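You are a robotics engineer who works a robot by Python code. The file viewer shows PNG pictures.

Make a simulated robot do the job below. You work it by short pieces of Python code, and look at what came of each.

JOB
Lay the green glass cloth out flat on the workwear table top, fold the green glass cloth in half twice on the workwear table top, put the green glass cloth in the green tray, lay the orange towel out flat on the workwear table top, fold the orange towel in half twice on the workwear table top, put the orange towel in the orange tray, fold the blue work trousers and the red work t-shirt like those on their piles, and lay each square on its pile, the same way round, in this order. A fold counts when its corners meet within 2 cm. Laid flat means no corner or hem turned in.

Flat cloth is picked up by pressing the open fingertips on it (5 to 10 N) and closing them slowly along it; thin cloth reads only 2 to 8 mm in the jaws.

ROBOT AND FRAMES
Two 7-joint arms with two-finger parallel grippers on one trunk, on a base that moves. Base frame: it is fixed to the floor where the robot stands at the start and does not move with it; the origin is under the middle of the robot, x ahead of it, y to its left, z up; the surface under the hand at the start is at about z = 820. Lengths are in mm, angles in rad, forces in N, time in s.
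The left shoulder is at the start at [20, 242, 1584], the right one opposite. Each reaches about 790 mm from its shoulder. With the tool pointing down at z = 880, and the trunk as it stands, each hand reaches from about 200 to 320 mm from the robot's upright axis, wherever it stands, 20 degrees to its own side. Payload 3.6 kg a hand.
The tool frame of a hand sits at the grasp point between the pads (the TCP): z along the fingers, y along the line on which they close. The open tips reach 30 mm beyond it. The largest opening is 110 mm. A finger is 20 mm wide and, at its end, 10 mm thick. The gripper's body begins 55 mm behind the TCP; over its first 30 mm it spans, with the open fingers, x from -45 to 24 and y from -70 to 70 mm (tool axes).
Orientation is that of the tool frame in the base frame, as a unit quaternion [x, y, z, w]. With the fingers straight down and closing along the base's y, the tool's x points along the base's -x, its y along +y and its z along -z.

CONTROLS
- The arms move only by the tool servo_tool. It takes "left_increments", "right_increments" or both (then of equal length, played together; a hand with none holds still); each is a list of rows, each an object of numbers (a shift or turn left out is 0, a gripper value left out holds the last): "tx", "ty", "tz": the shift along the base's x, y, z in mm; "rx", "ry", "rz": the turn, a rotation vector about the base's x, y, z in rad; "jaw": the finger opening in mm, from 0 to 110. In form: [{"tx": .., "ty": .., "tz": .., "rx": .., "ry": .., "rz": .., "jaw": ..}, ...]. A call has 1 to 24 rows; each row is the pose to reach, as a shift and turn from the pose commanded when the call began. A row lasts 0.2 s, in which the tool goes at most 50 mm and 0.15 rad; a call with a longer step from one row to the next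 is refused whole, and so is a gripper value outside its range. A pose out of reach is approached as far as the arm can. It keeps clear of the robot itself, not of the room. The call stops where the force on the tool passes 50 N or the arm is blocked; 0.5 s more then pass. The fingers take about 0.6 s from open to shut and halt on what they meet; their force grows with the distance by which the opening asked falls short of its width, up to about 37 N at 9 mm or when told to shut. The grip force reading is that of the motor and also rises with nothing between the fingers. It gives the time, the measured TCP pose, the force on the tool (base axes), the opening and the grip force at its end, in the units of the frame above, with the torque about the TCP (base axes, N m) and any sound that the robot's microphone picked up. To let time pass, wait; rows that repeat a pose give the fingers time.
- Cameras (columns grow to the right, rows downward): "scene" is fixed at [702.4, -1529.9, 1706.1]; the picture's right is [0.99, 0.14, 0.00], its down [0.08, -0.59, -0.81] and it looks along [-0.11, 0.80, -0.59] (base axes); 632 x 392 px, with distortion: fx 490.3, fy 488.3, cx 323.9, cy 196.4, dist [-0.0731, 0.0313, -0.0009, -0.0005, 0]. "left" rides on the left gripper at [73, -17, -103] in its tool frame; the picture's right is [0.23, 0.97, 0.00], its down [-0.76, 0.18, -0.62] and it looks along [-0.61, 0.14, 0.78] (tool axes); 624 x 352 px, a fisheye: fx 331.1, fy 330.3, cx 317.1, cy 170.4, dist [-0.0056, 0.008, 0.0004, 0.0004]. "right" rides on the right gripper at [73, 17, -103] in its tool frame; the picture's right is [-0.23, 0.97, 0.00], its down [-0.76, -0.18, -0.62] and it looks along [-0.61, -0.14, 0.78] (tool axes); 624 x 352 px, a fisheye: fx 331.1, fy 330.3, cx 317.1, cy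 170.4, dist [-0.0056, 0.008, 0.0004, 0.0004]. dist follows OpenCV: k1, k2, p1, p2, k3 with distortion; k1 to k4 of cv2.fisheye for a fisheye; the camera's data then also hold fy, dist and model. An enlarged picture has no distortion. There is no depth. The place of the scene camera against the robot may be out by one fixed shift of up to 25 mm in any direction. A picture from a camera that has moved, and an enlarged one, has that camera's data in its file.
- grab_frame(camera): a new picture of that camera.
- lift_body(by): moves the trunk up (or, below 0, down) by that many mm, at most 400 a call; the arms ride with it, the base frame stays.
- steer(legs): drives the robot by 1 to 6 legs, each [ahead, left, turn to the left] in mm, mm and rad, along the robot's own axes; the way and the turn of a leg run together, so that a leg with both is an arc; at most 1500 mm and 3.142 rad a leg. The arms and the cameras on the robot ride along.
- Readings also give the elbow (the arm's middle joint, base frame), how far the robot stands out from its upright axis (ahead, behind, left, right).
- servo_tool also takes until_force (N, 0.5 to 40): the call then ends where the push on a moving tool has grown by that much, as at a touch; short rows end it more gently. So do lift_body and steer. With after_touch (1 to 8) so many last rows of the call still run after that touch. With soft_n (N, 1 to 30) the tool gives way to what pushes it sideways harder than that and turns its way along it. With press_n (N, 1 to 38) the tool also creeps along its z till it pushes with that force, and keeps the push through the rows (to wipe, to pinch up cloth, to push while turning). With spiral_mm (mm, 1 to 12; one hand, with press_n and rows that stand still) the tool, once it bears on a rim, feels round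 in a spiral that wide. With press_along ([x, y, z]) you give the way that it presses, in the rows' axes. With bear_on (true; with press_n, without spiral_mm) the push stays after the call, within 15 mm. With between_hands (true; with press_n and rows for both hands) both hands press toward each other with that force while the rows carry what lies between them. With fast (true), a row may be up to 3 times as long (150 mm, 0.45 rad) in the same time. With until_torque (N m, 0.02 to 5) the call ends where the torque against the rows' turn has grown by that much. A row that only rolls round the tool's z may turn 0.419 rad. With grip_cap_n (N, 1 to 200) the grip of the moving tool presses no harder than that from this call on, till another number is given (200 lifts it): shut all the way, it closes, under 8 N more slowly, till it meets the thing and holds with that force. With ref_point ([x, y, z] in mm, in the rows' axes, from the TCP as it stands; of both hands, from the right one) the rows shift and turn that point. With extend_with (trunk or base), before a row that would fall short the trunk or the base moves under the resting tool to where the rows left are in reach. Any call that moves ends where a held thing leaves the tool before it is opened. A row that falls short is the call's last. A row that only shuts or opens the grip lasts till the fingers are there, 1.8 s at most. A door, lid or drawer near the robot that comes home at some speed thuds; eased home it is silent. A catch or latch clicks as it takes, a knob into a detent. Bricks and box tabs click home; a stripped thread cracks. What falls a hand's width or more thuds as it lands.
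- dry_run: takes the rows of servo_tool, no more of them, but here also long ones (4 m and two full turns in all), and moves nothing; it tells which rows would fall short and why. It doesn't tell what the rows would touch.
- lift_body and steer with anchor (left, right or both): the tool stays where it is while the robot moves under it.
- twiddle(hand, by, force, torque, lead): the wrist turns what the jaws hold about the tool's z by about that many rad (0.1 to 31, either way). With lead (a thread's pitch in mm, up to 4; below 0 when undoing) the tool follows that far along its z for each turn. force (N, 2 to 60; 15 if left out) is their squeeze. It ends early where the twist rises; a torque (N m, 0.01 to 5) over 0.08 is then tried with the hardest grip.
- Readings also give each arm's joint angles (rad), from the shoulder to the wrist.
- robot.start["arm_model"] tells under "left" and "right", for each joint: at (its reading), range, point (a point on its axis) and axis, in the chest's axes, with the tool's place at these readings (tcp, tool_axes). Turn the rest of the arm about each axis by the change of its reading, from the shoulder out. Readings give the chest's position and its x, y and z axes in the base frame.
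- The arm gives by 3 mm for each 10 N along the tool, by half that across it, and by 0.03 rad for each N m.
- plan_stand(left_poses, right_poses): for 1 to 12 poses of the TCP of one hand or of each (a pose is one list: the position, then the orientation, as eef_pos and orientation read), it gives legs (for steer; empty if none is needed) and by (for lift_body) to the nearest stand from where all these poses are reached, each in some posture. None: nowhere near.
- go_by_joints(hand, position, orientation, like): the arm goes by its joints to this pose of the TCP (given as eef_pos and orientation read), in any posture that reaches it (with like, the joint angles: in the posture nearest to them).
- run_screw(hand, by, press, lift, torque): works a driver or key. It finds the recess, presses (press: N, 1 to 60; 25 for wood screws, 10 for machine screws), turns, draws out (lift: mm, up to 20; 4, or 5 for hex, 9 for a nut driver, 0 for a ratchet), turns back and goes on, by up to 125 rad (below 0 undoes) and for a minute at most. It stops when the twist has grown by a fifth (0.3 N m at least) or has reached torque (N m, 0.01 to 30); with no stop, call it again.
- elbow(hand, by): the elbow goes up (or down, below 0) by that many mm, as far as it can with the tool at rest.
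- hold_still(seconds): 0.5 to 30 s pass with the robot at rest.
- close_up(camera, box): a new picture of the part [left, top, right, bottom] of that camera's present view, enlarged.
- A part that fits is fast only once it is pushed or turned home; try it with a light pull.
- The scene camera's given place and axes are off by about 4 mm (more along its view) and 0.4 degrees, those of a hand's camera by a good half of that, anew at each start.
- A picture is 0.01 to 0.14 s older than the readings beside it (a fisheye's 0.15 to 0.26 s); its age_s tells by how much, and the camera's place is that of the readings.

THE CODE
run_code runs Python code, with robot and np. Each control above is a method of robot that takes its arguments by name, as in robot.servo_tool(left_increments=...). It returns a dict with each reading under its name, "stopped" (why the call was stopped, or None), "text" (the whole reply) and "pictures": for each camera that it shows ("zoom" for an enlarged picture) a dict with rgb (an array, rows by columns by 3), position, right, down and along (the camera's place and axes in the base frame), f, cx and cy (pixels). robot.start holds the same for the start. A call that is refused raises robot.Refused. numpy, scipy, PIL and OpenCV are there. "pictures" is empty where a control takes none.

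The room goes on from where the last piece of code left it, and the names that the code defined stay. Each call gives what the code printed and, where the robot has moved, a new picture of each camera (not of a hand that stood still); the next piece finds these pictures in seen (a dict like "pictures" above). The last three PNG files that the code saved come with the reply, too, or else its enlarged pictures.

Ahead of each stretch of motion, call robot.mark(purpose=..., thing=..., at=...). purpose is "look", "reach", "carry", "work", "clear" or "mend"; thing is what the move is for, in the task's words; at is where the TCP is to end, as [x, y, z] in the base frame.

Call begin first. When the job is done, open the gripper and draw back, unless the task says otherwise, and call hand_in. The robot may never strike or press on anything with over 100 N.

Request:
begin()

```text
The code runs in /workdir/runs/start0.
time_s: 0.0
left_eef_pos: [348.8, 6.6, 1091.5]
left_orientation: [0.0, 1.0, 0.0, -0.001]
left_force: [0.2, 0.0, -0.7]
left_wrist_torque: [0.01, -0.02, -0.03]
left_grip_width: 110.1
left_gripper_force: 0.0
left_joint angles: [0.276, -0.099, -0.696, 1.356, 0.761, -1.997, 1.363]
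left_elbow: [124.4, 191.1, 1295.0]
right_eef_pos: [360.7, -308.9, 1092.8]
right_orientation: [0.0, 1.0, 0.0, -0.001]
right_force: [0.0, 0.1, 0.7]
right_wrist_torque: [0.02, -0.01, -0.02]
right_grip_width: 110.2
right_gripper_force: 0.1
right_joint angles: [0.112, -0.075, 0.293, 1.607, 2.327, 2.087, 2.133]
right_elbow: [81.9, -229.9, 1276.6]
trunk travel left (down, up): [-697.0, 66.0]
robot x, y, heading: [-2.2, -1.4, 0.004]
stands out: [419.0, 270.0, 301.0, 379.0]
chest position: [-0.0, -0.5, 1584.0]
chest axes: [[1.0, 0.0, -0.0015], [0.0, 1.0, 0.0001], [0.0015, -0.0001, 1.0]]
at 0 s; pictures: scene, right, left
```

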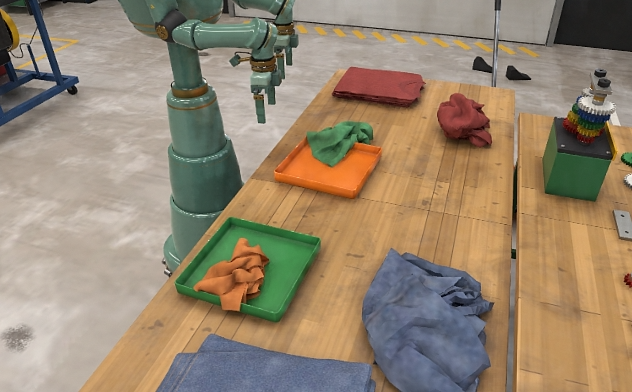

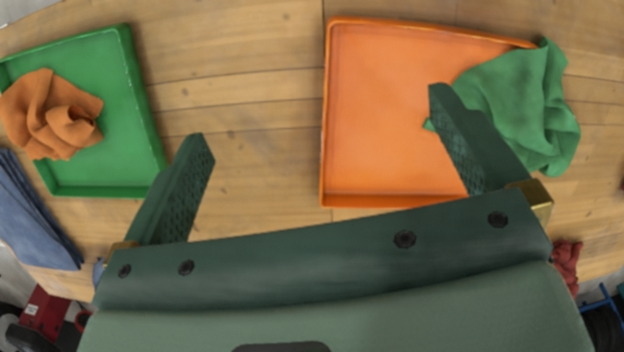

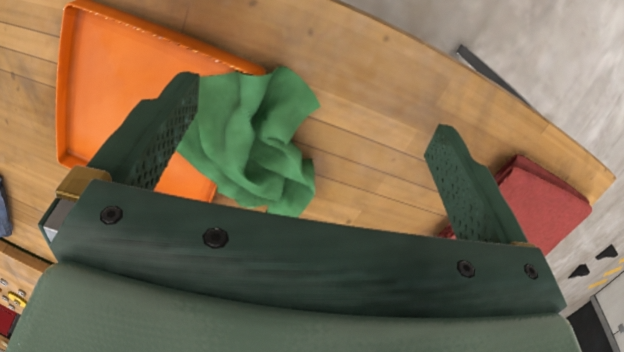

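```python
import json
s=robot.start
print(s.keys())
for k,v in s['pictures'].items():
    print(k,{a:(b if a!='rgb' else b.shape) for a,b in v.items()})
print(s['arm_model'])
print(s['text'])
from PIL import Image
Image.fromarray(s['pictures']['scene']['rgb']).resize((1264,784),Image.LANCZOS).save('scene0.png')
```

```text
dict_keys(['stopped', 'text', 'time_s', 'left_eef_pos', 'left_orientation', 'left_force', 'left_wrist_torque', 'left_grip_width', 'left_gripper_force', 'left_joint angles', 'left_elbow', 'right_eef_pos', 'right_orientation', 'right_force', 'right_wrist_torque', 'right_grip_width', 'right_gripper_force', 'right_joint angles', 'right_elbow', 'trunk travel left (down, up)', 'robot x, y, heading', 'stands out', 'chest position', 'chest axes', 'pictures', 'arm_model'])
scene {'position': array([  702.4, -1529.9,  1706.1]), 'right': array([0.9901, 0.14  , 0.    ]), 'down': array([ 0.0829, -0.5861, -0.806 ]), 'along': array([-0.1129,  0.798 , -0.5919]), 'f': 490.3, 'cx': 323.9, 'cy': 196.4, 'fy': 488.3, 'dist': array([-0.0731,  0.0313, -0.0009, -0.0005,  0.    ]), 'model': 'radial', 'age_s': 0.046, 'rgb': (392, 632, 3)}
right {'position': array([ 287.1, -292.5, 1196.7]), 'right': array([0.2276, 0.9738, 0.002 ]), 'down': array([ 0.7617, -0.1794,  0.6227]), 'along': array([ 0.6067, -0.1402, -0.7825]), 'f': 331.1, 'cx': 317.1, 'cy': 170.4, 'fy': 330.3, 'dist': array([-0.0056,  0.008 ,  0.0004,  0.0004]), 'model': 'fisheye', 'age_s': 0.187, 'rgb': (352, 624, 3)}
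left {'position': array([ 276.3,   -9.8, 1194.6]), 'right': array([-2.263e-01,  9.740e-01,  4.000e-04]), 'down': array([0.7627, 0.1769, 0.6221]), 'along': array([ 0.6059,  0.1411, -0.7829]), 'f': 331.1, 'cx': 317.1, 'cy': 170.4, 'fy': 330.3, 'dist': array([-0.0056,  0.008 ,  0.0004,  0.0004]), 'model': 'fisheye', 'age_s': 0.241, 'rgb': (352, 624, 3)}
{'left': {'at': [0.27524, -0.10018, -0.69708, 1.35682, 0.76027, -1.99683, 1.36328], 'range': [[-1.15192, 2.96706], [-0.40143, 2.56563], [-2.56563, 2.56563], [0.03491, 2.51327], [-2.86234, 2.86234], [-2.86234, 2.86234], [-3.00197, 3.00197]], 'point': [[19.6, 173.8, 0.2], [19.6, 241.9, 0.2], [44.9, 232.5, -89.4], [125.0, 192.0, -290.6], [198.4, 133.6, -314.0], [347.5, 7.2, -302.1], [347.6, 7.2, -357.1]], 'axis': [[0.0, -1.0, 0.0001], [0.9623, 0.0, 0.272], [-0.2706, 0.1001, 0.9575], [-0.6386, -0.7629, -0.1007], [-0.7614, 0.6454, -0.0608], [-0.8481, -0.1785, 0.4989], [-0.0015, 0.0001, 1.0]], 'slides': [False, False, False, False, False, False, False], 'tcp': [347.8, 7.2, -492.1], 'tool_axes': [[-1.0, -0.0001, -0.0015], [-0.0001, 1.0, -0.0001], [0.0015, -0.0001, -1.0]]}, 'right': {'at': [0.1124, -0.07575, 0.29391, 1.60727, 2.32687, 2.08794, 2.13332], 'range': [[-1.15192, 2.96706], [-0.40143, 2.56563], [-2.56563, 2.56563], [0.03491, 2.51327], [-2.86234, 2.86234], [-2.86234, 2.86234], [-3.00197, 3.00197]], 'point': [[19.6, -173.5, 0.3], [19.6, -241.6, 0.3], [30.1, -234.5, -92.5], [82.3, -226.4, -306.4], [174.1, -251.4, -323.9], [359.9, -308.5, -300.0], [360.0, -308.4, -355.0]], 'axis': [[0.0, -1.0, 0.0001], [-0.9937, 0.0, -0.1124], [0.1121, 0.0755, -0.9908], [-0.2798, -0.9544, -0.1044], [0.9488, -0.2915, 0.122], [0.7333, 0.4621, -0.4988], [0.0017, 0.0003, -1.0]], 'slides': [False, False, False, False, False, False, False], 'tcp': [360.2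, -308.4, -490.0], 'tool_axes': [[-1.0, -0.0001, -0.0017], [-0.0001, 1.0, 0.0003], [0.0017, 0.0003, -1.0]]}}
time_s: 0.0
left_eef_pos: [348.8, 6.6, 1091.5]
left_orientation: [0.0, 1.0, 0.0, -0.001]
left_force: [0.2, 0.0, -0.7]
left_wrist_torque: [0.01, -0.02, -0.03]
left_grip_width: 110.1
left_gripper_force: 0.0
left_joint angles: [0.276, -0.099, -0.696, 1.356, 0.761, -1.997, 1.363]
left_elbow: [124.4, 191.1, 1295.0]
right_eef_pos: [360.7, -308.9, 1092.8]
right_orientation: [0.0, 1.0, 0.0, -0.001]
right_force: [0.0, 0.1, 0.7]
right_wrist_torque: [0.02, -0.01, -0.02]
right_grip_width: 110.2
right_gripper_force: 0.1
right_joint angles: [0.112, -0.075, 0.293, 1.607, 2.327, 2.087, 2.133]
right_elbow: [81.9, -229.9, 1276.6]
trunk travel left (down, up): [-697.0, 66.0]
robot x, y, heading: [-2.2, -1.4, 0.004]
stands out: [419.0, 270.0, 301.0, 379.0]
chest position: [-0.0, -0.5, 1584.0]
chest axes: [[1.0, 0.0, -0.0015], [0.0, 1.0, 0.0001], [0.0015, -0.0001, 1.0]]
at 0 s; pictures: scene0.png
```

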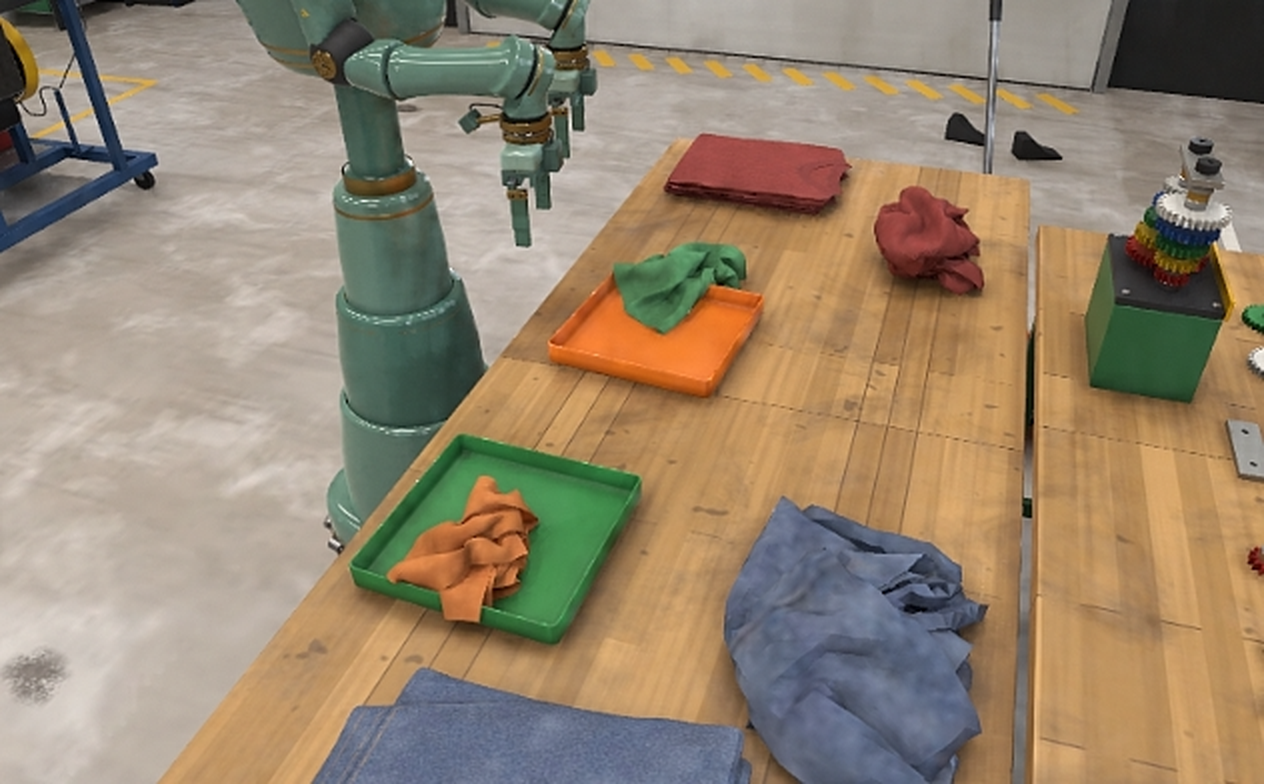

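```python
import cv2, numpy as np
from PIL import Image, ImageDraw
from scipy.spatial.transform import Rotation as Rot
def ray(p,u,v):
    fx=p['f']; fy=p.get('fy',fx); 
    K=np.array([[fx,0,p['cx']],[0,fy,p['cy']],[0,0,1.]])
    pt=np.array([[[u,v]]],float)
    m=p.get('model')
    if m=='fisheye':
        x,y=cv2.fisheye.undistortPoints(pt,K,np.array(p['dist'],float))[0,0]
    elif m=='radial':
        x,y=cv2.undistortPoints(pt,K,np.array(p['dist'],float))[0,0]
    else:
        x,y=(u-p['cx'])/fx,(v-p['cy'])/fy
    d=x*np.array(p['right'])+y*np.array(p['down'])+np.array(p['along'])
    return d/np.linalg.norm(d)
def hit(p,u,v,z=820):
    d=ray(p,u,v); o=np.array(p['position'])
    return o+d*(z-o[2])/d[2]
def proj(p,P):
    P=np.atleast_2d(np.array(P,float))-np.array(p['position'])
    X=P@np.array(p['right']);Y=P@np.array(p['down']);Z=P@np.array(p['along'])
    fx=p['f']; fy=p.get('fy',fx); m=p.get('model')
    if m=='fisheye':
        r=np.hypot(X,Y); th=np.arctan2(r,Z); k=p['dist']
        td=th*(1+k[0]*th**2+k[1]*th**4+k[2]*th**6+k[3]*th**8)
        x=X/(r+1e-9)*td;y=Y/(r+1e-9)*td
    else:
        Zs=np.where(Z>1,Z,1)
        x=X/Zs;y=Y/Zs
        if m=='radial':
            k1,k2,p1,p2,k3=p['dist']; r2=x*x+y*y; c=1+k1*r2+k2*r2**2+k3*r2**3
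            x,y=x*c+2*p1*x*y+p2*(r2+2*x*x), y*c+p1*(r2+2*y*y)+2*p2*x*y
    return np.stack([p['cx']+fx*x,p['cy']+fy*y],1)
def tri(*obs):
    A=np.zeros((3,3));b=np.zeros(3)
    for p,u,v in obs:
        d=ray(p,u,v);M=np.eye(3)-np.outer(d,d);A+=M;b+=M@np.array(p['position'])
    X=np.linalg.solve(A,b)
    res=[float(np.linalg.norm(np.cross(X-np.array(p['position']),ray(p,u,v)))) for p,u,v in obs]
    return X,res
def ortho(p,x0,x1,y0,y1,z=820,s=1.0,grid=100,name=None):
    # top view: up = +x, left = +y
    H=int((x1-x0)*s);W=int((y1-y0)*s)
    xs=x1-(np.arange(H)+.5)/s; ys=y1-(np.arange(W)+.5)/s
    X,Y=np.meshgrid(xs,ys,indexing='ij')
    uv=proj(p,np.stack([X.ravel(),Y.ravel(),np.full(X.size,z)],1)).astype(np.float32)
    im=cv2.remap(p['rgb'],uv[:,0].reshape(H,W),uv[:,1].reshape(H,W),cv2.INTER_CUBIC)
    if grid:
        ov=im.copy()
        for x in range(int(np.ceil(x0/grid))*grid,int(x1)+1,grid):
            r=int((x1-x)*s); cv2.line(ov,(0,r),(W,r),(255,255,255),1)
        for y in range(int(np.ceil(y0/grid))*grid,int(y1)+1,grid):
            c=int((y1-y)*s); cv2.line(ov,(c,0),(c,H),(255,255,255),1)
        im=cv2.addWeighted(ov,.35,im,.65,0)
        for x in range(int(np.ceil(x0/grid))*grid,int(x1)+1,grid):
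            r=int((x1-x)*s); cv2.putText(im,str(x),(2,r-2),cv2.FONT_HERSHEY_SIMPLEX,.4,(255,255,0),1)
        for y in range(int(np.ceil(y0/grid))*grid,int(y1)+1,grid):
            c=int((y1-y)*s); cv2.putText(im,str(y),(c+2,12),cv2.FONT_HERSHEY_SIMPLEX,.4,(0,255,255),1)
    if name: Image.fromarray(im).save(name)
    return im
def zoom(cam,box,name=None):
    r=robot.close_up(camera=cam,box=[int(b) for b in box]); p=r['pictures']['zoom']
    if name: Image.fromarray(p['rgb']).save(name)
    return p
S0=s['pictures']['scene']
ortho(S0,100,1400,-1300,800,s=0.6,name='o.png')
z1=zoom('scene',[320,55,440,125],'z1.png')
z2=zoom('scene',[140,300,400,392],'z2.png')
print({a:(b if a!='rgb' else b.shape) for a,b in z1.items()})
```

```text
{'position': array([  702.4, -1529.9,  1706.1]), 'right': array([0.9901, 0.14  , 0.    ]), 'down': array([ 0.0829, -0.5861, -0.806 ]), 'along': array([-0.1129,  0.798 , -0.5919]), 'f': 2557.8, 'cx': 20.2, 'cy': 755.6, 'age_s': 0.046, 'rgb': (389, 632, 3)}
at 0 s; pictures: o.png, z1.png, z2.png
```

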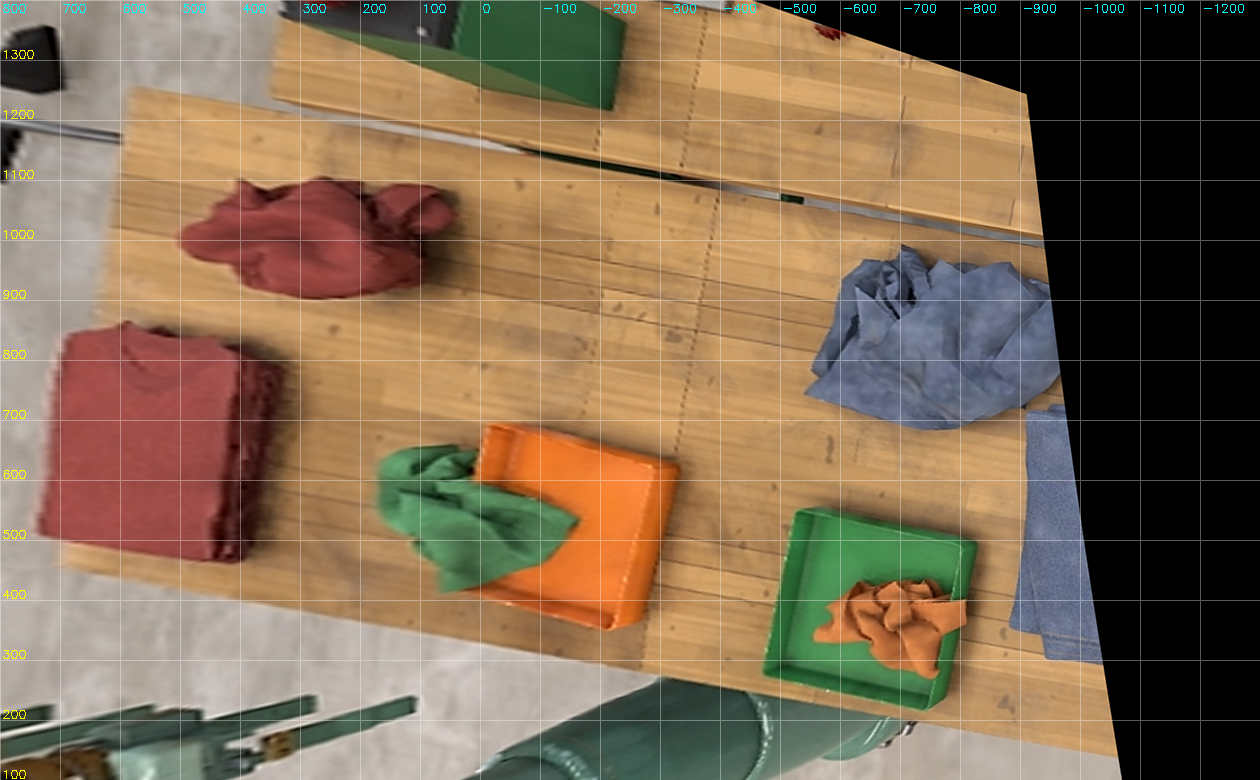

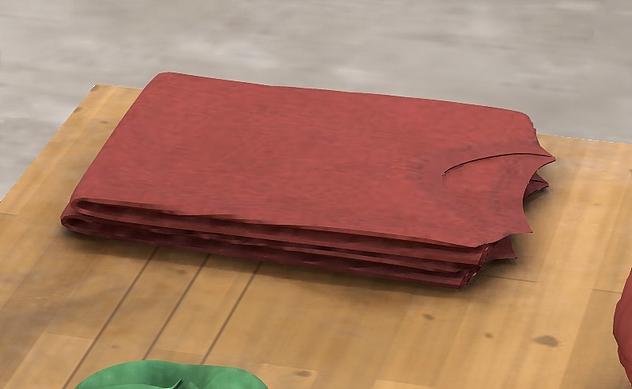

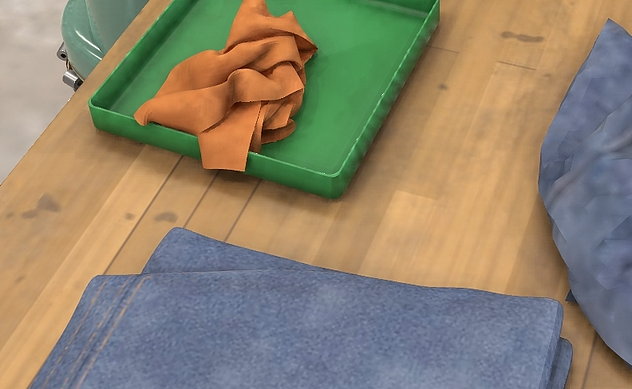

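```python
gs=zoom('scene',[290,110,395,175],'z1.png')
gl=zoom('left',[140,50,350,230],'z2.png')
gr=zoom('right',[410,25,600,190],'z3.png')
for p in (gs,gl,gr): print(p['rgb'].shape,p['f'])
```

```text
(389, 632, 3) 2911.3
(624, 624, 3) 854.8
(624, 624, 3) 637.8
at 0 s; pictures: z1.png, z2.png, z3.png
```

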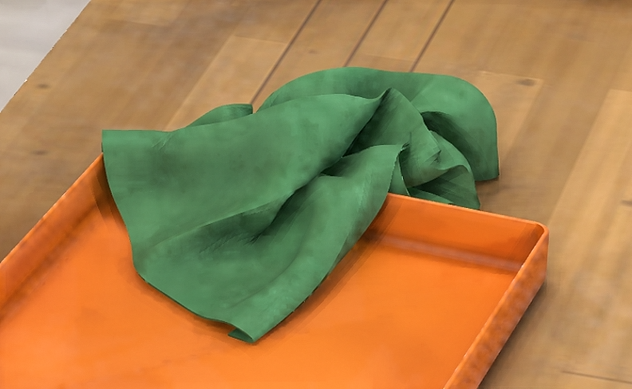

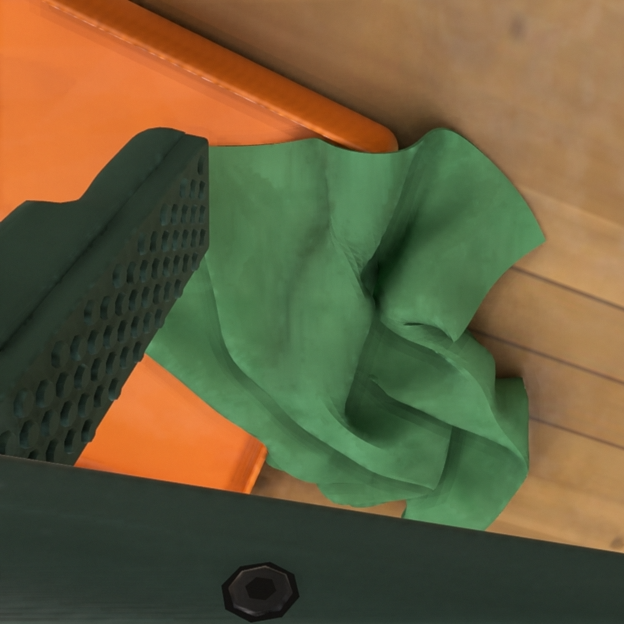

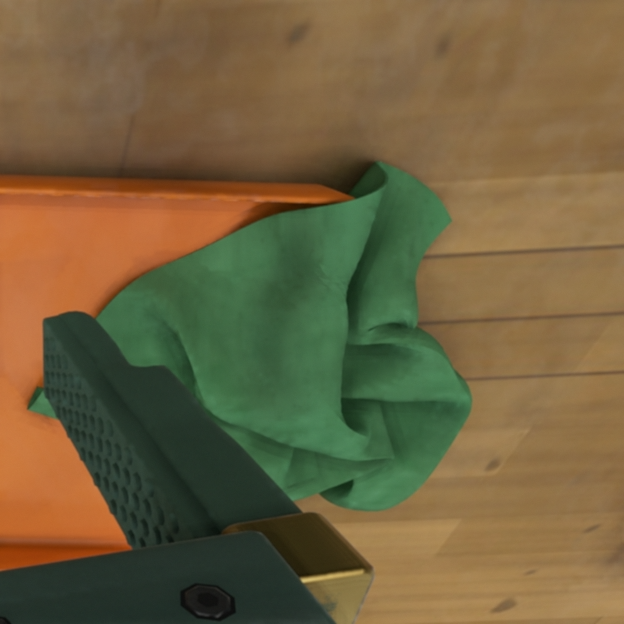

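```python
print('B',tri((gl,543,240),(gr,451,221)))
print('A',tri((gs,228,335),(gr,28,407)), hit(gr,28,407,825))
print('fold pt',tri((gl,435,489),(gr,393,458)), tri((gl,435,489),(gr,393,458),(gs,388,90)))
L0=s['pictures']['left'];R0=s['pictures']['right']
a=ortho(L0,250,900,-500,700,s=1,name='z1.png'); b=ortho(R0,150,900,-1200,300,s=0.85,name='z2.png')
def qd(yaw=0,pitch=0,roll=0):
    # fingers down, closing along base y turned by yaw; pitch>0 leans the fingertips forward (away)
    return (Rot.from_rotvec([0,0,yaw])*Rot.from_rotvec([0,-pitch,0])*Rot.from_rotvec([roll,0,0])*Rot.from_quat([0,1,0,0]))
for x in (500,600,700,800,900,1000,1100):
    r=robot.plan_stand(left_poses=[[x,100,850]+list(qd().as_quat())],right_poses=[[x,-200,850]+list(qd().as_quat())])
    print(x,r['text'])
```

```text
B (array([470.77623062,  39.48047328, 812.14485118]), [2.1294346561997104, 2.129434656199732])
A (array([ 525.20143103, -205.8420287 ,  845.03189765]), [3.5212340636161032, 3.5212340636162556]) [ 534.80853659 -203.11591126  825.        ]
fold pt (array([596.6352579 ,  10.46191555, 867.03814459]), [0.774281520141679, 0.7742815201416278]) (array([590.55418851,   9.21401663, 879.07287543]), [4.863734273590593, 6.852700079978572, 9.679655888441543])
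500 legs: []
by: -400.0
600 legs: []
by: -600.0
700 legs: [[225.0, 0.0, 0.0]]
by: -400.0
800 legs: [[225.0, -75.0, 0.0]]
by: -400.0
900 legs: None
by: None
1000 legs: None
by: None
1100 legs: None
by: None
at 0 s; pictures: scene, z1.png, z2.png
```

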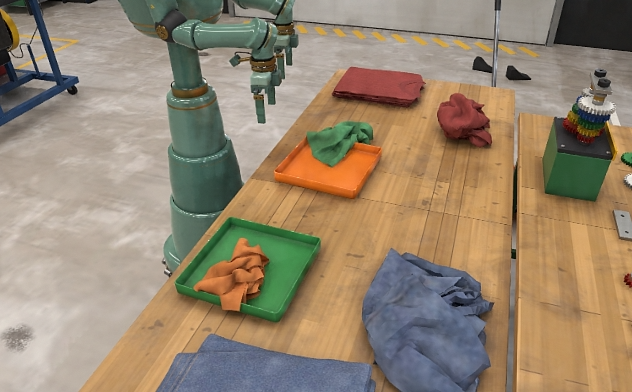

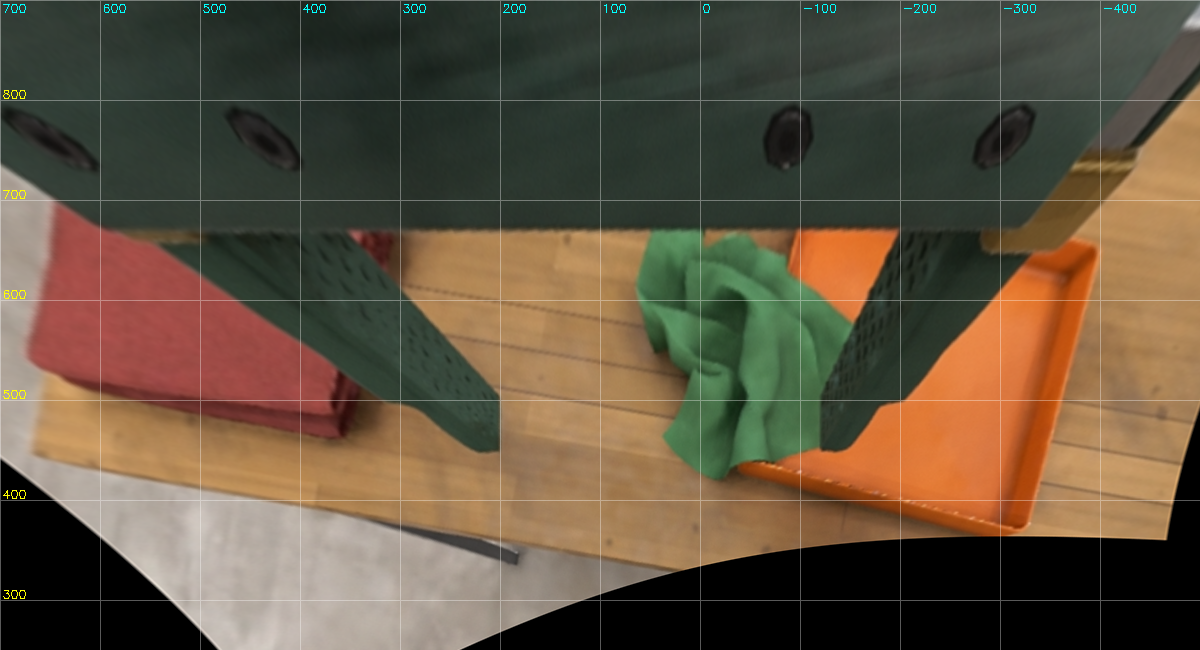

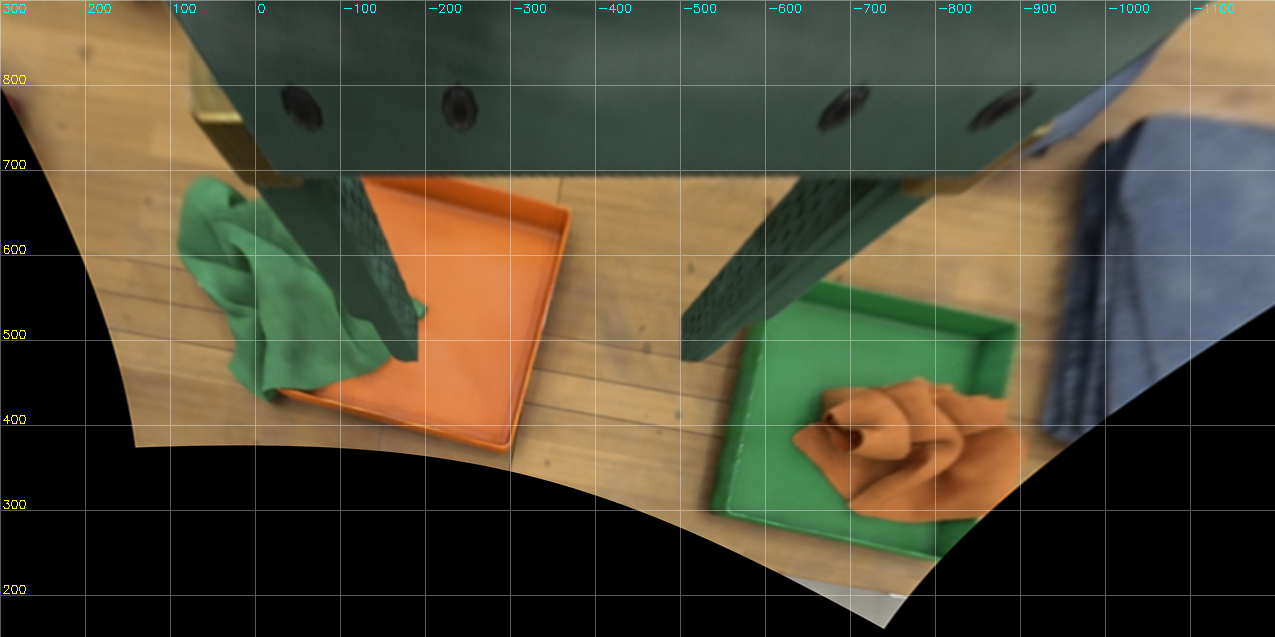

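```python
import time
zb=zoom('scene',[110,130,290,300],'z1.png')
zc=zoom('scene',[100,0,320,135],'z2.png')
zd=zoom('left',[400,0,624,200],'z3.png')
```

```text
at 0 s; pictures: z1.png, z2.png, z3.png
```

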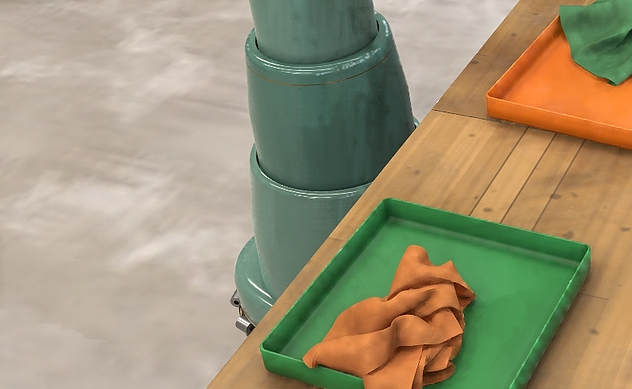

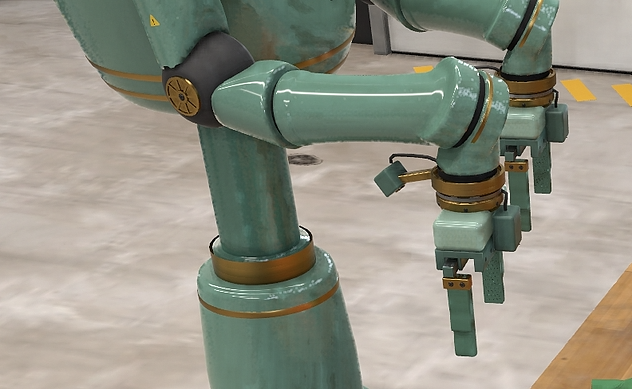

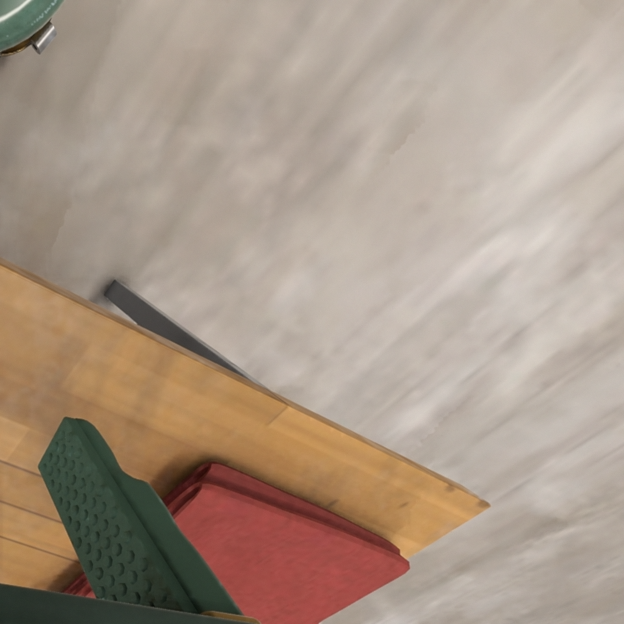

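```python
def axisdist(p,u,v,c=(-2,-1)):
    d=ray(p,u,v);o=np.array(p['position'])
    t=((np.array(c)-o[:2])@d[:2])/(d[:2]@d[:2]); P=o+t*d
    return np.round([P[2],np.cross(d[:2]/np.linalg.norm(d[:2]),P[:2]-np.array(c))])
for nm,p,pts in [('low',zb,[(250,155),(255,240),(235,275),(245,50),(247,110),(388,30),(412,115),(418,122)]),('up',zc,[(198,280),(340,270),(360,380),(208,380),(200,150),(288,160),(65,25),(110,95),(355,45),(350,10),(160,115)])]:
    for u,v in pts: print(nm,(u,v),axisdist(p,u,v))
AM=s['arm_model']
def fk(hand,q,full=False):
    m=AM[hand]; R=np.eye(3);t=np.zeros(3); pts=[];axs=[]
    for i in range(7):
        a=np.array(m['axis'][i]);a=a/np.linalg.norm(a);p=np.array(m['point'][i])
        pts.append(R@p+t);axs.append(R@a)
        Ri=Rot.from_rotvec(a*(q[i]-m['at'][i])).as_matrix()
        t=R@(p-Ri@p)+t; R=R@Ri
    P=R@np.array(m['tcp'])+t; M=R@np.array(m['tool_axes']).T
    return (P,M,np.array(pts),np.array(axs)) if full else (P,M)
P,M,pts,axs=fk('left',AM['left']['at'],True)
print(np.linalg.norm(pts[3]-pts[1]),np.linalg.norm(pts[5]-pts[3]))
from scipy.optimize import least_squares
def ik(hand,P,M,q0,w=1e-2):
    rg=np.array(AM[hand]['range'])
    def f(q):
        p,m=fk(hand,q)
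        return np.r_[(p-P),300*Rot.from_matrix(m@M.T).as_rotvec(),w*(q-q0)]
    r=least_squares(f,np.clip(q0,rg[:,0]+.051,rg[:,1]-.051),bounds=(rg[:,0]+.05,rg[:,1]-.05),max_nfev=60)
    return r.x,np.linalg.norm(r.fun[:6])
for dz in (-300,-400,-500):
  for pitch in (0,0.5,0.8,1.1):
    q=np.array(AM['left']['at']);best=0
    for x in range(400,860,20):
        q,e=ik('left',np.array([x,200,850-1584-dz]),qd(0,pitch).as_matrix(),q)
        if e<2: best=x
    print(dz,pitch,best)
```

```text
low (250, 155) [552. 140.]
low (255, 240) [365. 165.]
low (235, 275) [300. 215.]
low (245, 50) [759. 110.]
low (247, 110) [644. 128.]
low (388, 30) [ 760. -127.]
low (412, 115) [ 582. -150.]
low (418, 122) [ 566. -159.]
up (198, 280) [977.  75.]
up (340, 270) [ 969. -100.]
up (360, 380) [ 809. -107.]
up (208, 380) [838.  88.]
up (200, 150) [1139.   43.]
up (288, 160) [1117.  -57.]
up (65, 25) [1294.  158.]
up (110, 95) [1214.  129.]
up (355, 45) [1248. -153.]
up (350, 10) [1287. -152.]
up (160, 115) [1185.   79.]
313.3110435334191 289.46422922357783
-300 0 560
-300 0.5 640
-300 0.8 660
-300 1.1 680
-400 0 600
-400 0.5 680
-400 0.8 720
-400 1.1 720
-500 0 620
-500 0.5 700
-500 0.8 740
-500 1.1 760
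at 0 s; pictures: none, as the robot has not moved
```

```python
TH=-0.176; U0=321.; ZT=820.
def T2B(u,v,z=None):
    u=np.asarray(u,float)+U0; v=np.asarray(v,float)
    c,s_=np.cos(TH),np.sin(TH)
    return np.stack([c*u-s_*v,s_*u+c*v,np.zeros_like(u)+(ZT if z is None else z)],-1)
def B2T(P):
    P=np.asarray(P,float);c,s_=np.cos(TH),np.sin(TH)
    return np.stack([c*P[...,0]+s_*P[...,1]-U0,-s_*P[...,0]+c*P[...,1],P[...,2]],-1)
SC_SHIFT=np.zeros(3); SC_ROT=np.eye(3)
def fixcam(p,cam):
    p=dict(p)
    if cam=='scene':
        p['position']=np.array(p['position'])+SC_SHIFT
        for k in('right','down','along'): p[k]=SC_ROT@np.array(p[k])
    return p
def zoom(cam,box,name=None):
    r=robot.close_up(camera=cam,box=[int(b) for b in box]); p=fixcam(r['pictures']['zoom'],cam)
    if name: Image.fromarray(p['rgb']).save(name)
    return p
def grab(cam):
    return robot.grab_frame(camera=cam)['pictures'][cam]
def drawgrid(im,u0,u1,v0,v1,sc,grid):
    H,W=im.shape[:2]; ov=im.copy()
    us=range(int(np.ceil(u0/grid))*grid,int(u1)+1,grid); vs=range(int(np.ceil(v0/grid))*grid,int(v1)+1,grid)
    for x in us: r=int((u1-x)*sc); cv2.line(ov,(0,r),(W,r),(255,255,255),1)
    for y in vs: c=int((v1-y)*sc); cv2.line(ov,(c,0),(c,H),(255,255,255),1)
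    im=cv2.addWeighted(ov,.3,im,.7,0)
    for x in us: cv2.putText(im,str(x),(2,int((u1-x)*sc)-2),cv2.FONT_HERSHEY_SIMPLEX,.4,(255,255,0),1)
    for y in vs: cv2.putText(im,str(y),(int((v1-y)*sc)+2,12),cv2.FONT_HERSHEY_SIMPLEX,.4,(0,255,255),1)
    return im
def tiles_for(cam,u0,u1,v0,v1,z,mag):
    p0=grab(cam); H,W=p0['rgb'].shape[:2]
    U,V=np.meshgrid(np.linspace(u0,u1,40),np.linspace(v0,v1,40))
    uv=proj(p0,T2B(U.ravel(),V.ravel(),z))
    if cam=='scene': uv=proj(fixcam(p0,cam),T2B(U.ravel(),V.ravel(),z))
    ok=(uv[:,0]>-10)&(uv[:,0]<W+10)&(uv[:,1]>-10)&(uv[:,1]<H+10); uv=uv[ok]
    lo=np.clip(uv.min(0)-6,0,[W,H]);hi=np.clip(uv.max(0)+6,0,[W,H])
    tw=W/mag; th=(H if cam=='scene' else W)/mag
    nx=int(np.ceil((hi[0]-lo[0])/tw));ny=int(np.ceil((hi[1]-lo[1])/th)); out=[]
    for i in range(nx):
        for j in range(ny):
            a=lo+(hi-lo)*[i/nx,j/ny];b=lo+(hi-lo)*[(i+1)/nx,(j+1)/ny]
            if not np.any(np.all((uv>a-12)&(uv<b+12),1)): continue
            out.append(zoom(cam,[max(a[0]-3,0),max(a[1]-3,0),min(b[0]+3,W),min(b[1]+3,H)]))
    return out
def orthoT(tl,u0,u1,v0,v1,z=None,sc=1.,grid=50,name=None):
    H=int((u1-u0)*sc);W=int((v1-v0)*sc)
    U,V=np.meshgrid(u1-(np.arange(H)+.5)/sc,v1-(np.arange(W)+.5)/sc,indexing='ij')
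    P=T2B(U.ravel(),V.ravel(),z); im=np.zeros((H,W,3),np.uint8); best=np.zeros((H,W))
    for p in tl:
        uv=proj(p,P).astype(np.float32); h,w=p['rgb'].shape[:2]
        a=uv[:,0].reshape(H,W);b=uv[:,1].reshape(H,W)
        m=np.minimum(np.minimum(a,w-1-a),np.minimum(b,h-1-b))
        t=cv2.remap(p['rgb'],a,b,cv2.INTER_LINEAR); k=m>best
        im[k]=t[k];best[k]=m[k]
    if grid: im=drawgrid(im,u0,u1,v0,v1,sc,grid)
    if name: Image.fromarray(im).save(name)
    return im
def top(cam,u0,u1,v0,v1,z=None,sc=1.,grid=50,name='top.png',mag=4):
    tl=tiles_for(cam,u0,u1,v0,v1,z,mag); orthoT(tl,u0,u1,v0,v1,z,sc,grid,name); return tl
t0=time.time()
TS=top('scene',-50,850,-1000,800,sc=.8,grid=100,name='z1.png')
TL=top('left',-50,450,-400,800,sc=1.2,grid=100,name='z2.png',mag=3)
TR=top('right',-50,550,-1200,250,sc=1,grid=100,name='z3.png',mag=3)
print(len(TS),len(TL),len(TR),time.time()-t0)
```

```text
11 6 6 27.418723821640015
at 0 s; pictures: z1.png, z2.png, z3.png
```

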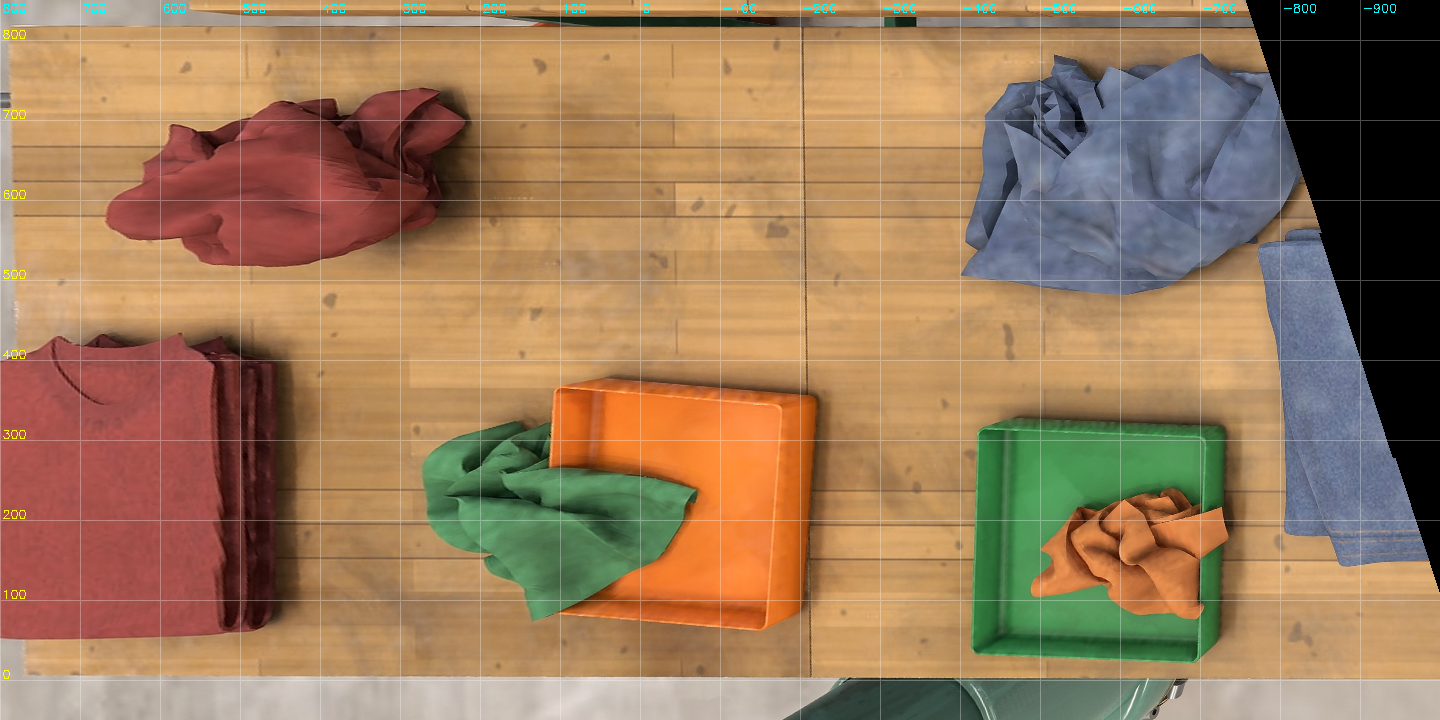

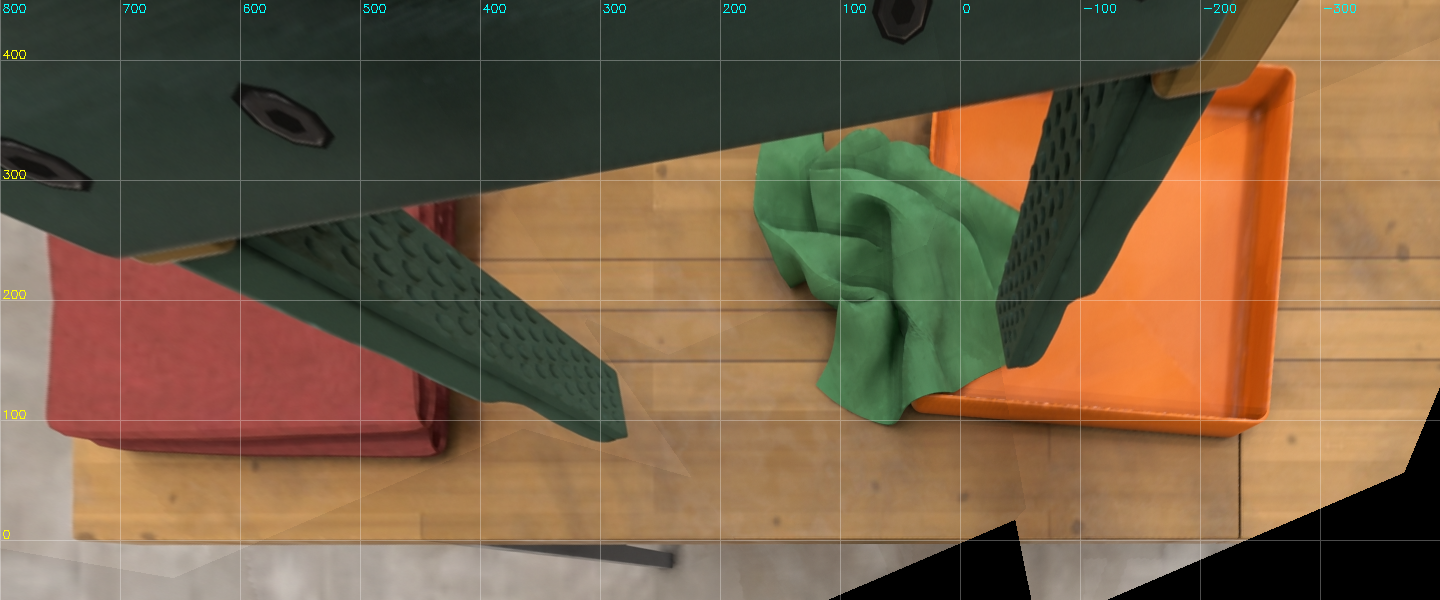

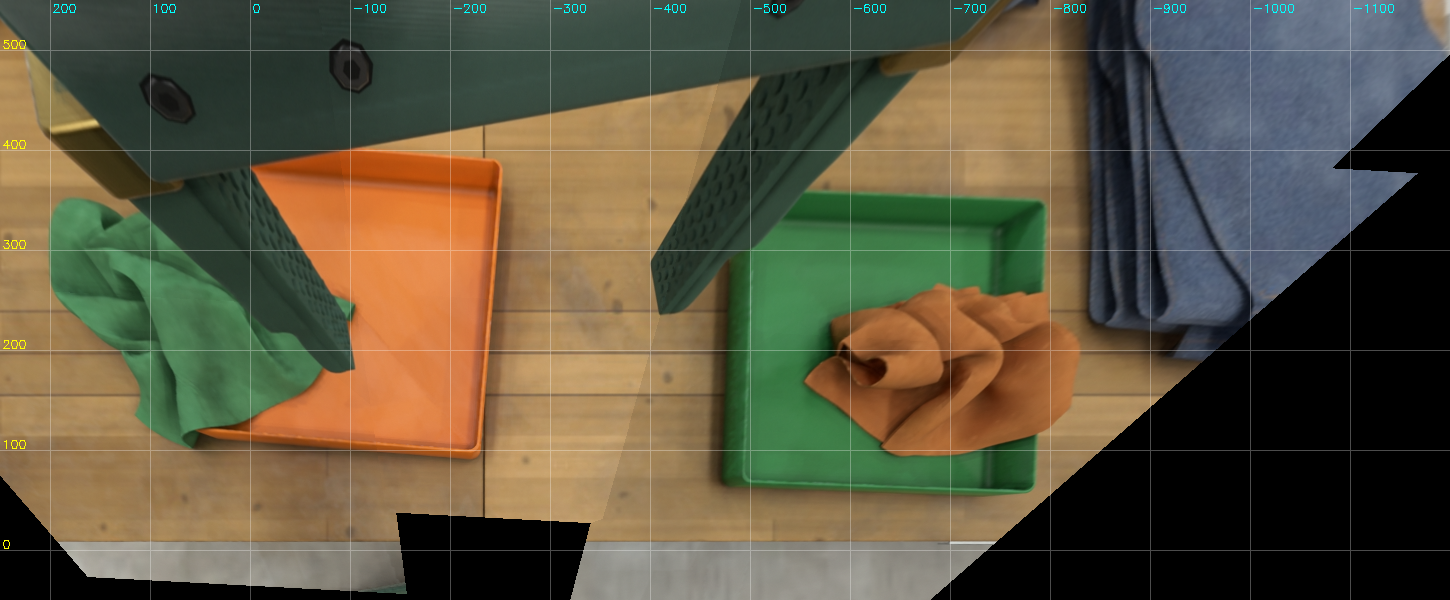

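```python
from scipy.interpolate import PchipInterpolator
from scipy.spatial.transform import Slerp
RT=Rot.from_rotvec([0,0,TH])
def Q(yaw=0,pitch=0,roll=0): return RT*qd(yaw,pitch,roll)
ST=dict(s); CMD={}
def sync(r,hands=('left','right')):
    global ST
    ST=r
    for h in hands: CMD[h]=(np.array(r[h+'_eef_pos'],float),Rot.from_quat(r[h+'_orientation']))
sync(s); JAW={'left':110.,'right':110.}
def ypr(R):
    M=(RT.inv()*R*Rot.from_quat([0,1,0,0]).inv()).as_euler('ZYX'); return np.round([M[0],-M[1],M[2]],2)
def show(r=None):
    r=r or ST
    for h in('left','right'):
        print(h[0].upper(),'T',np.round(B2T(r[h+'_eef_pos']),1),'ypr',ypr(Rot.from_quat(r[h+'_orientation'])),'F',np.round(RT.inv().apply(r[h+'_force']),1),'w',r[h+'_grip_width'],'gf',r[h+'_gripper_force'],'elb',np.round(B2T(r[h+'_elbow'])))
    b=r['robot x, y, heading']; print('base',np.round(B2T([b[0],b[1],0])[:2],1),round(b[2]-TH,3),'chest z',r['chest position'][2],'t',r['time_s'],'stopped',r['stopped'])
    ex=[l for l in r['text'].split('\n') if not l.startswith(('time_s','left_','right_','trunk travel','robot x','stands out','chest '))]
    if ex: print('  >',' | '.join(ex))
def W(u,v,z,R=None,jaw=None): return (T2B(u,v,z),R,jaw)
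def tip(u,v,z,R,jaw=None):
    # pose with the fingertips' middle at (u,v,z)
    return (T2B(u,v,z)-30*R.apply([0,0,1]),R,jaw)
def mkrows(left=None,right=None,step=45,rstep=.14,ease=True,hold=0):
    paths={h:w for h,w in(('left',left),('right',right)) if w}
    n=max(len(w) for w in paths.values()); K={}
    for h,w in paths.items():
        w=list(w)+[w[-1]]*(n-len(w)); P=[CMD[h][0]];R=[CMD[h][1]];J=[JAW[h]]
        for p,r,j in w:
            P.append(P[-1] if p is None else np.array(p,float));R.append(R[-1] if r is None else r);J.append(J[-1] if j is None else j)
        K[h]=(np.array(P),R,np.array(J,float))
    c=np.zeros(n)
    for P,R,J in K.values():
        c=np.maximum(c,np.maximum(np.linalg.norm(np.diff(P,axis=0),axis=1)/step,[(R[i+1]*R[i].inv()).magnitude()/rstep for i in range(n)]))
    t=np.r_[0,np.cumsum(np.maximum(c,.3))]
    F={h:(PchipInterpolator(t,P,axis=0),Slerp(t,Rot.concatenate(R)),J) for h,(P,R,J) in K.items()}
    tt=np.linspace(0,t[-1],600); cc=np.zeros(599)
    for fp,fr,J in F.values():
        rr=fr(np.clip(tt,0,t[-1])); cc=np.maximum(cc,np.maximum(np.linalg.norm(np.diff(fp(tt),axis=0),axis=1)/step,(rr[1:]*rr[:-1].inv()).magnitude()/rstep))
    cc=np.maximum(cc,1e-4); S=np.r_[0,np.cumsum(cc)]; L=S[-1]
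    N=max(1,int(np.ceil(L+(0.9 if ease and L>1.2 else 0))))
    wts=np.ones(N)
    if ease and N>2: wts[0]=wts[-1]=.55
    ss=np.cumsum(wts)/wts.sum()*L; ts=np.clip(np.interp(ss,S,tt),0,t[-1]); ts[-1]=t[-1]
    ts=np.r_[ts,[t[-1]]*hold]
    return {h:[(fp(x),fr(x),float(np.interp(x,t,J))) for x in ts] for h,(fp,fr,J) in F.items()}
def rel(h,poses,jaw=True):
    P0,R0=CMD[h]; out=[]
    for p,r,j in poses:
        d=p-P0; w=(r*R0.inv()).as_rotvec()
        row=dict(tx=float(d[0]),ty=float(d[1]),tz=float(d[2]),rx=float(w[0]),ry=float(w[1]),rz=float(w[2]))
        if jaw: row['jaw']=float(np.clip(j,0,110))
        out.append(row)
    return out
def dry(left=None,right=None,**k):
    rows=mkrows(left,right,**k); N=len(next(iter(rows.values())))
    idx=np.unique(np.linspace(0,N-1,min(N,24)).round().astype(int))
    r=robot.dry_run(**{h+'_increments':rel(h,[v[i] for i in idx],False) for h,v in rows.items()})
    print(N,'rows:',r['text']); return r
def play(rows,quiet=False,**kw):
    global ST
    N=len(next(iter(rows.values()))); nch=int(np.ceil(N/24)); b=np.linspace(0,N,nch+1).round().astype(int)
    for a,e in zip(b[:-1],b[1:]):
        args={h+'_increments':rel(h,v[a:e],jaw=any(abs(x[2]-JAW[h])>.01 for x in v[a:e])) for h,v in rows.items()}
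        r=robot.servo_tool(**args,**kw); ST=r
        for h,v in rows.items():
            JAW[h]=v[e-1][2]
            off=np.linalg.norm(np.array(r[h+'_eef_pos'])-v[e-1][0]); offr=(Rot.from_quat(r[h+'_orientation'])*v[e-1][1].inv()).magnitude()
            if r['stopped'] or off>5 or offr>.04 or 'press_n' in kw:
                sync(r,[h])
                if not r['stopped'] and 'press_n' not in kw: print('!!',h,'off by',round(off,1),round(offr,3))
            else: CMD[h]=(v[e-1][0],v[e-1][1])
        if r['stopped']: break
    if not quiet: show(r)
    return r
def move(left=None,right=None,step=45,rstep=.14,ease=True,hold=0,quiet=False,**kw):
    return play(mkrows(left,right,step,rstep,ease,hold),quiet,**kw)
def mark(purpose,thing,u,v,z): robot.mark(purpose=purpose,thing=thing,at=[float(x) for x in T2B(u,v,z)])
def leg_to(u,v,hd=0.):
    b=ST['robot x, y, heading']; d=T2B(u,v)[:2]-np.array(b[:2]); th=TH+hd-b[2]
    a=b[2]+th/2; k=1 if abs(th)<1e-4 else (th/2)/np.sin(th/2)
    return [float(k*(np.cos(a)*d[0]+np.sin(a)*d[1])),float(k*(-np.sin(a)*d[0]+np.cos(a)*d[1])),float(th)]
def drive(u,v,hd=0.,**kw):
    r=robot.steer(legs=[leg_to(u,v,hd)],**kw); sync(r); show(r); return r
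def lift(by,**kw):
    r=robot.lift_body(by=float(by),**kw); sync(r); show(r); return r
# rough scene alignment
obs=[((811,678),(4,-233)),((25,675),(3,738)),((915,488),(237,-367.5)),((843,571),(136,-274.5)),((888,447),(289,-332)),((849,474),(256.5,-282))]
lines=[((802,27),'v',-233),((10,30),'v',738)]
def sray(c,r): 
    P=T2B(850-r/.8,800-c/.8); d=P-S0['position']; return d/np.linalg.norm(d)
def f(x):
    R=Rot.from_rotvec(x[3:6]);o=S0['position']+x[:3];res=[]
    def h(c,r):
        d=R.apply(sray(c,r)); return B2T(o+d*(ZT-o[2])/d[2])
    for (c,r),(u,v) in obs: res+=list((h(c,r)[:2]-[u,v])/2)
    for (c,r),_,v in lines: res.append((h(c,r)[1]-v)/2)
    return np.r_[res,x[:3]/14,x[3:6]/.007]
x=least_squares(f,np.zeros(6),x_scale=[10,10,10,.005,.005,.005]).x; print(x.round(4),f(x).round(1))
SC_SHIFT=x[:3];SC_ROT=Rot.from_rotvec(x[3:6]).as_matrix()
gs2=fixcam(gs,'scene')
for nm,o in [('A',[(gs2,228,335),(gr,28,407)]),('A2',[(gs2,252,345),(gr,56,418)]),('B',[(gl,543,240),(gr,451,221)]),('fold',[(gl,435,489),(gr,393,458),(gs2,388,90)]),('rimfold',[(gl,443,128),(gr,382,162),(gs2,103,131)])]:
    X,e=tri(*o); print(nm,B2T(X).round(1),np.round(e,1))
print(leg_to(-200,100))
```

```text
[ 2.45970e+00 -6.49780e+00 -1.69734e+01  2.10000e-03  9.90000e-03
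  1.80000e-03] [-0.8 -0.5  0.6 -0.   0.8  1.3 -0.3 -0.3  0.1 -0.1 -0.4 -0.9  0.4  0.1
  0.2 -0.5 -1.2  0.3  1.4  0.3]
A [ 229.5 -113.9  837.7] [4. 4.]
A2 [241.1 -94.3 826.2] [9.6 9.6]
B [135.6 121.3 812.1] [2.1 2.1]
fold [256.7 109.8 875. ] [3.  3.9 2.4]
rimfold [ 92.9  52.1 844. ] [6.  9.  6.8]
[131.74754054611097, 90.42578708583154, -0.18]
at 0 s; pictures: none, as the robot has not moved
```

```python
mark('reach','green glass cloth',130,110,960)
r=drive(-205,100)
r=lift(-120)
r=lift(-220,anchor='both')
```

```text
L T [ 147.9  108.5 1089.8] ypr [-0.01 -0.   -0.  ] F [-0.   1.4  0.1] w 110.1 gf 0.0 elb [ -63.  307. 1298.]
R T [ 158.6 -206.  1093.2] ypr [-0. -0.  0.] F [0.8 0.3 0.1] w 110.2 gf 0.1 elb [-122. -126. 1276.]
base [-202.2  102.6] -0.008 chest z 1584.1 t 2.7 stopped None
L T [145.  107.8 971.7] ypr [-0. -0.  0.] F [-0.2  0.5 -1.6] w 110.1 gf 0.1 elb [ -63.  305. 1175.]
R T [ 155.1 -207.7  974. ] ypr [-0.  0.  0.] F [-0.1  0.1  0.3] w 110.2 gf 0.0 elb [-123. -125. 1157.]
base [-202.6  102.3] -0.006 chest z 1464.3 t 4.8 stopped None
L T [144.7 107.2 971.8] ypr [-0.  0. -0.] F [-0.5  0.5 -0.2] w 110.1 gf 0.1 elb [ -70.  295. 1112.]
R T [ 155.7 -208.   973.9] ypr [-0.  0.  0.] F [ 0.2 -0.3  0.5] w 110.2 gf 0.0 elb [-124. -156. 1097.]
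base [-202.5  102.3] -0.006 chest z 1405.8 t 6.1 stopped None
  > left hand out of reach, approached as far as the arm can: row 1
at 6 s; pictures: scene, right, left
```

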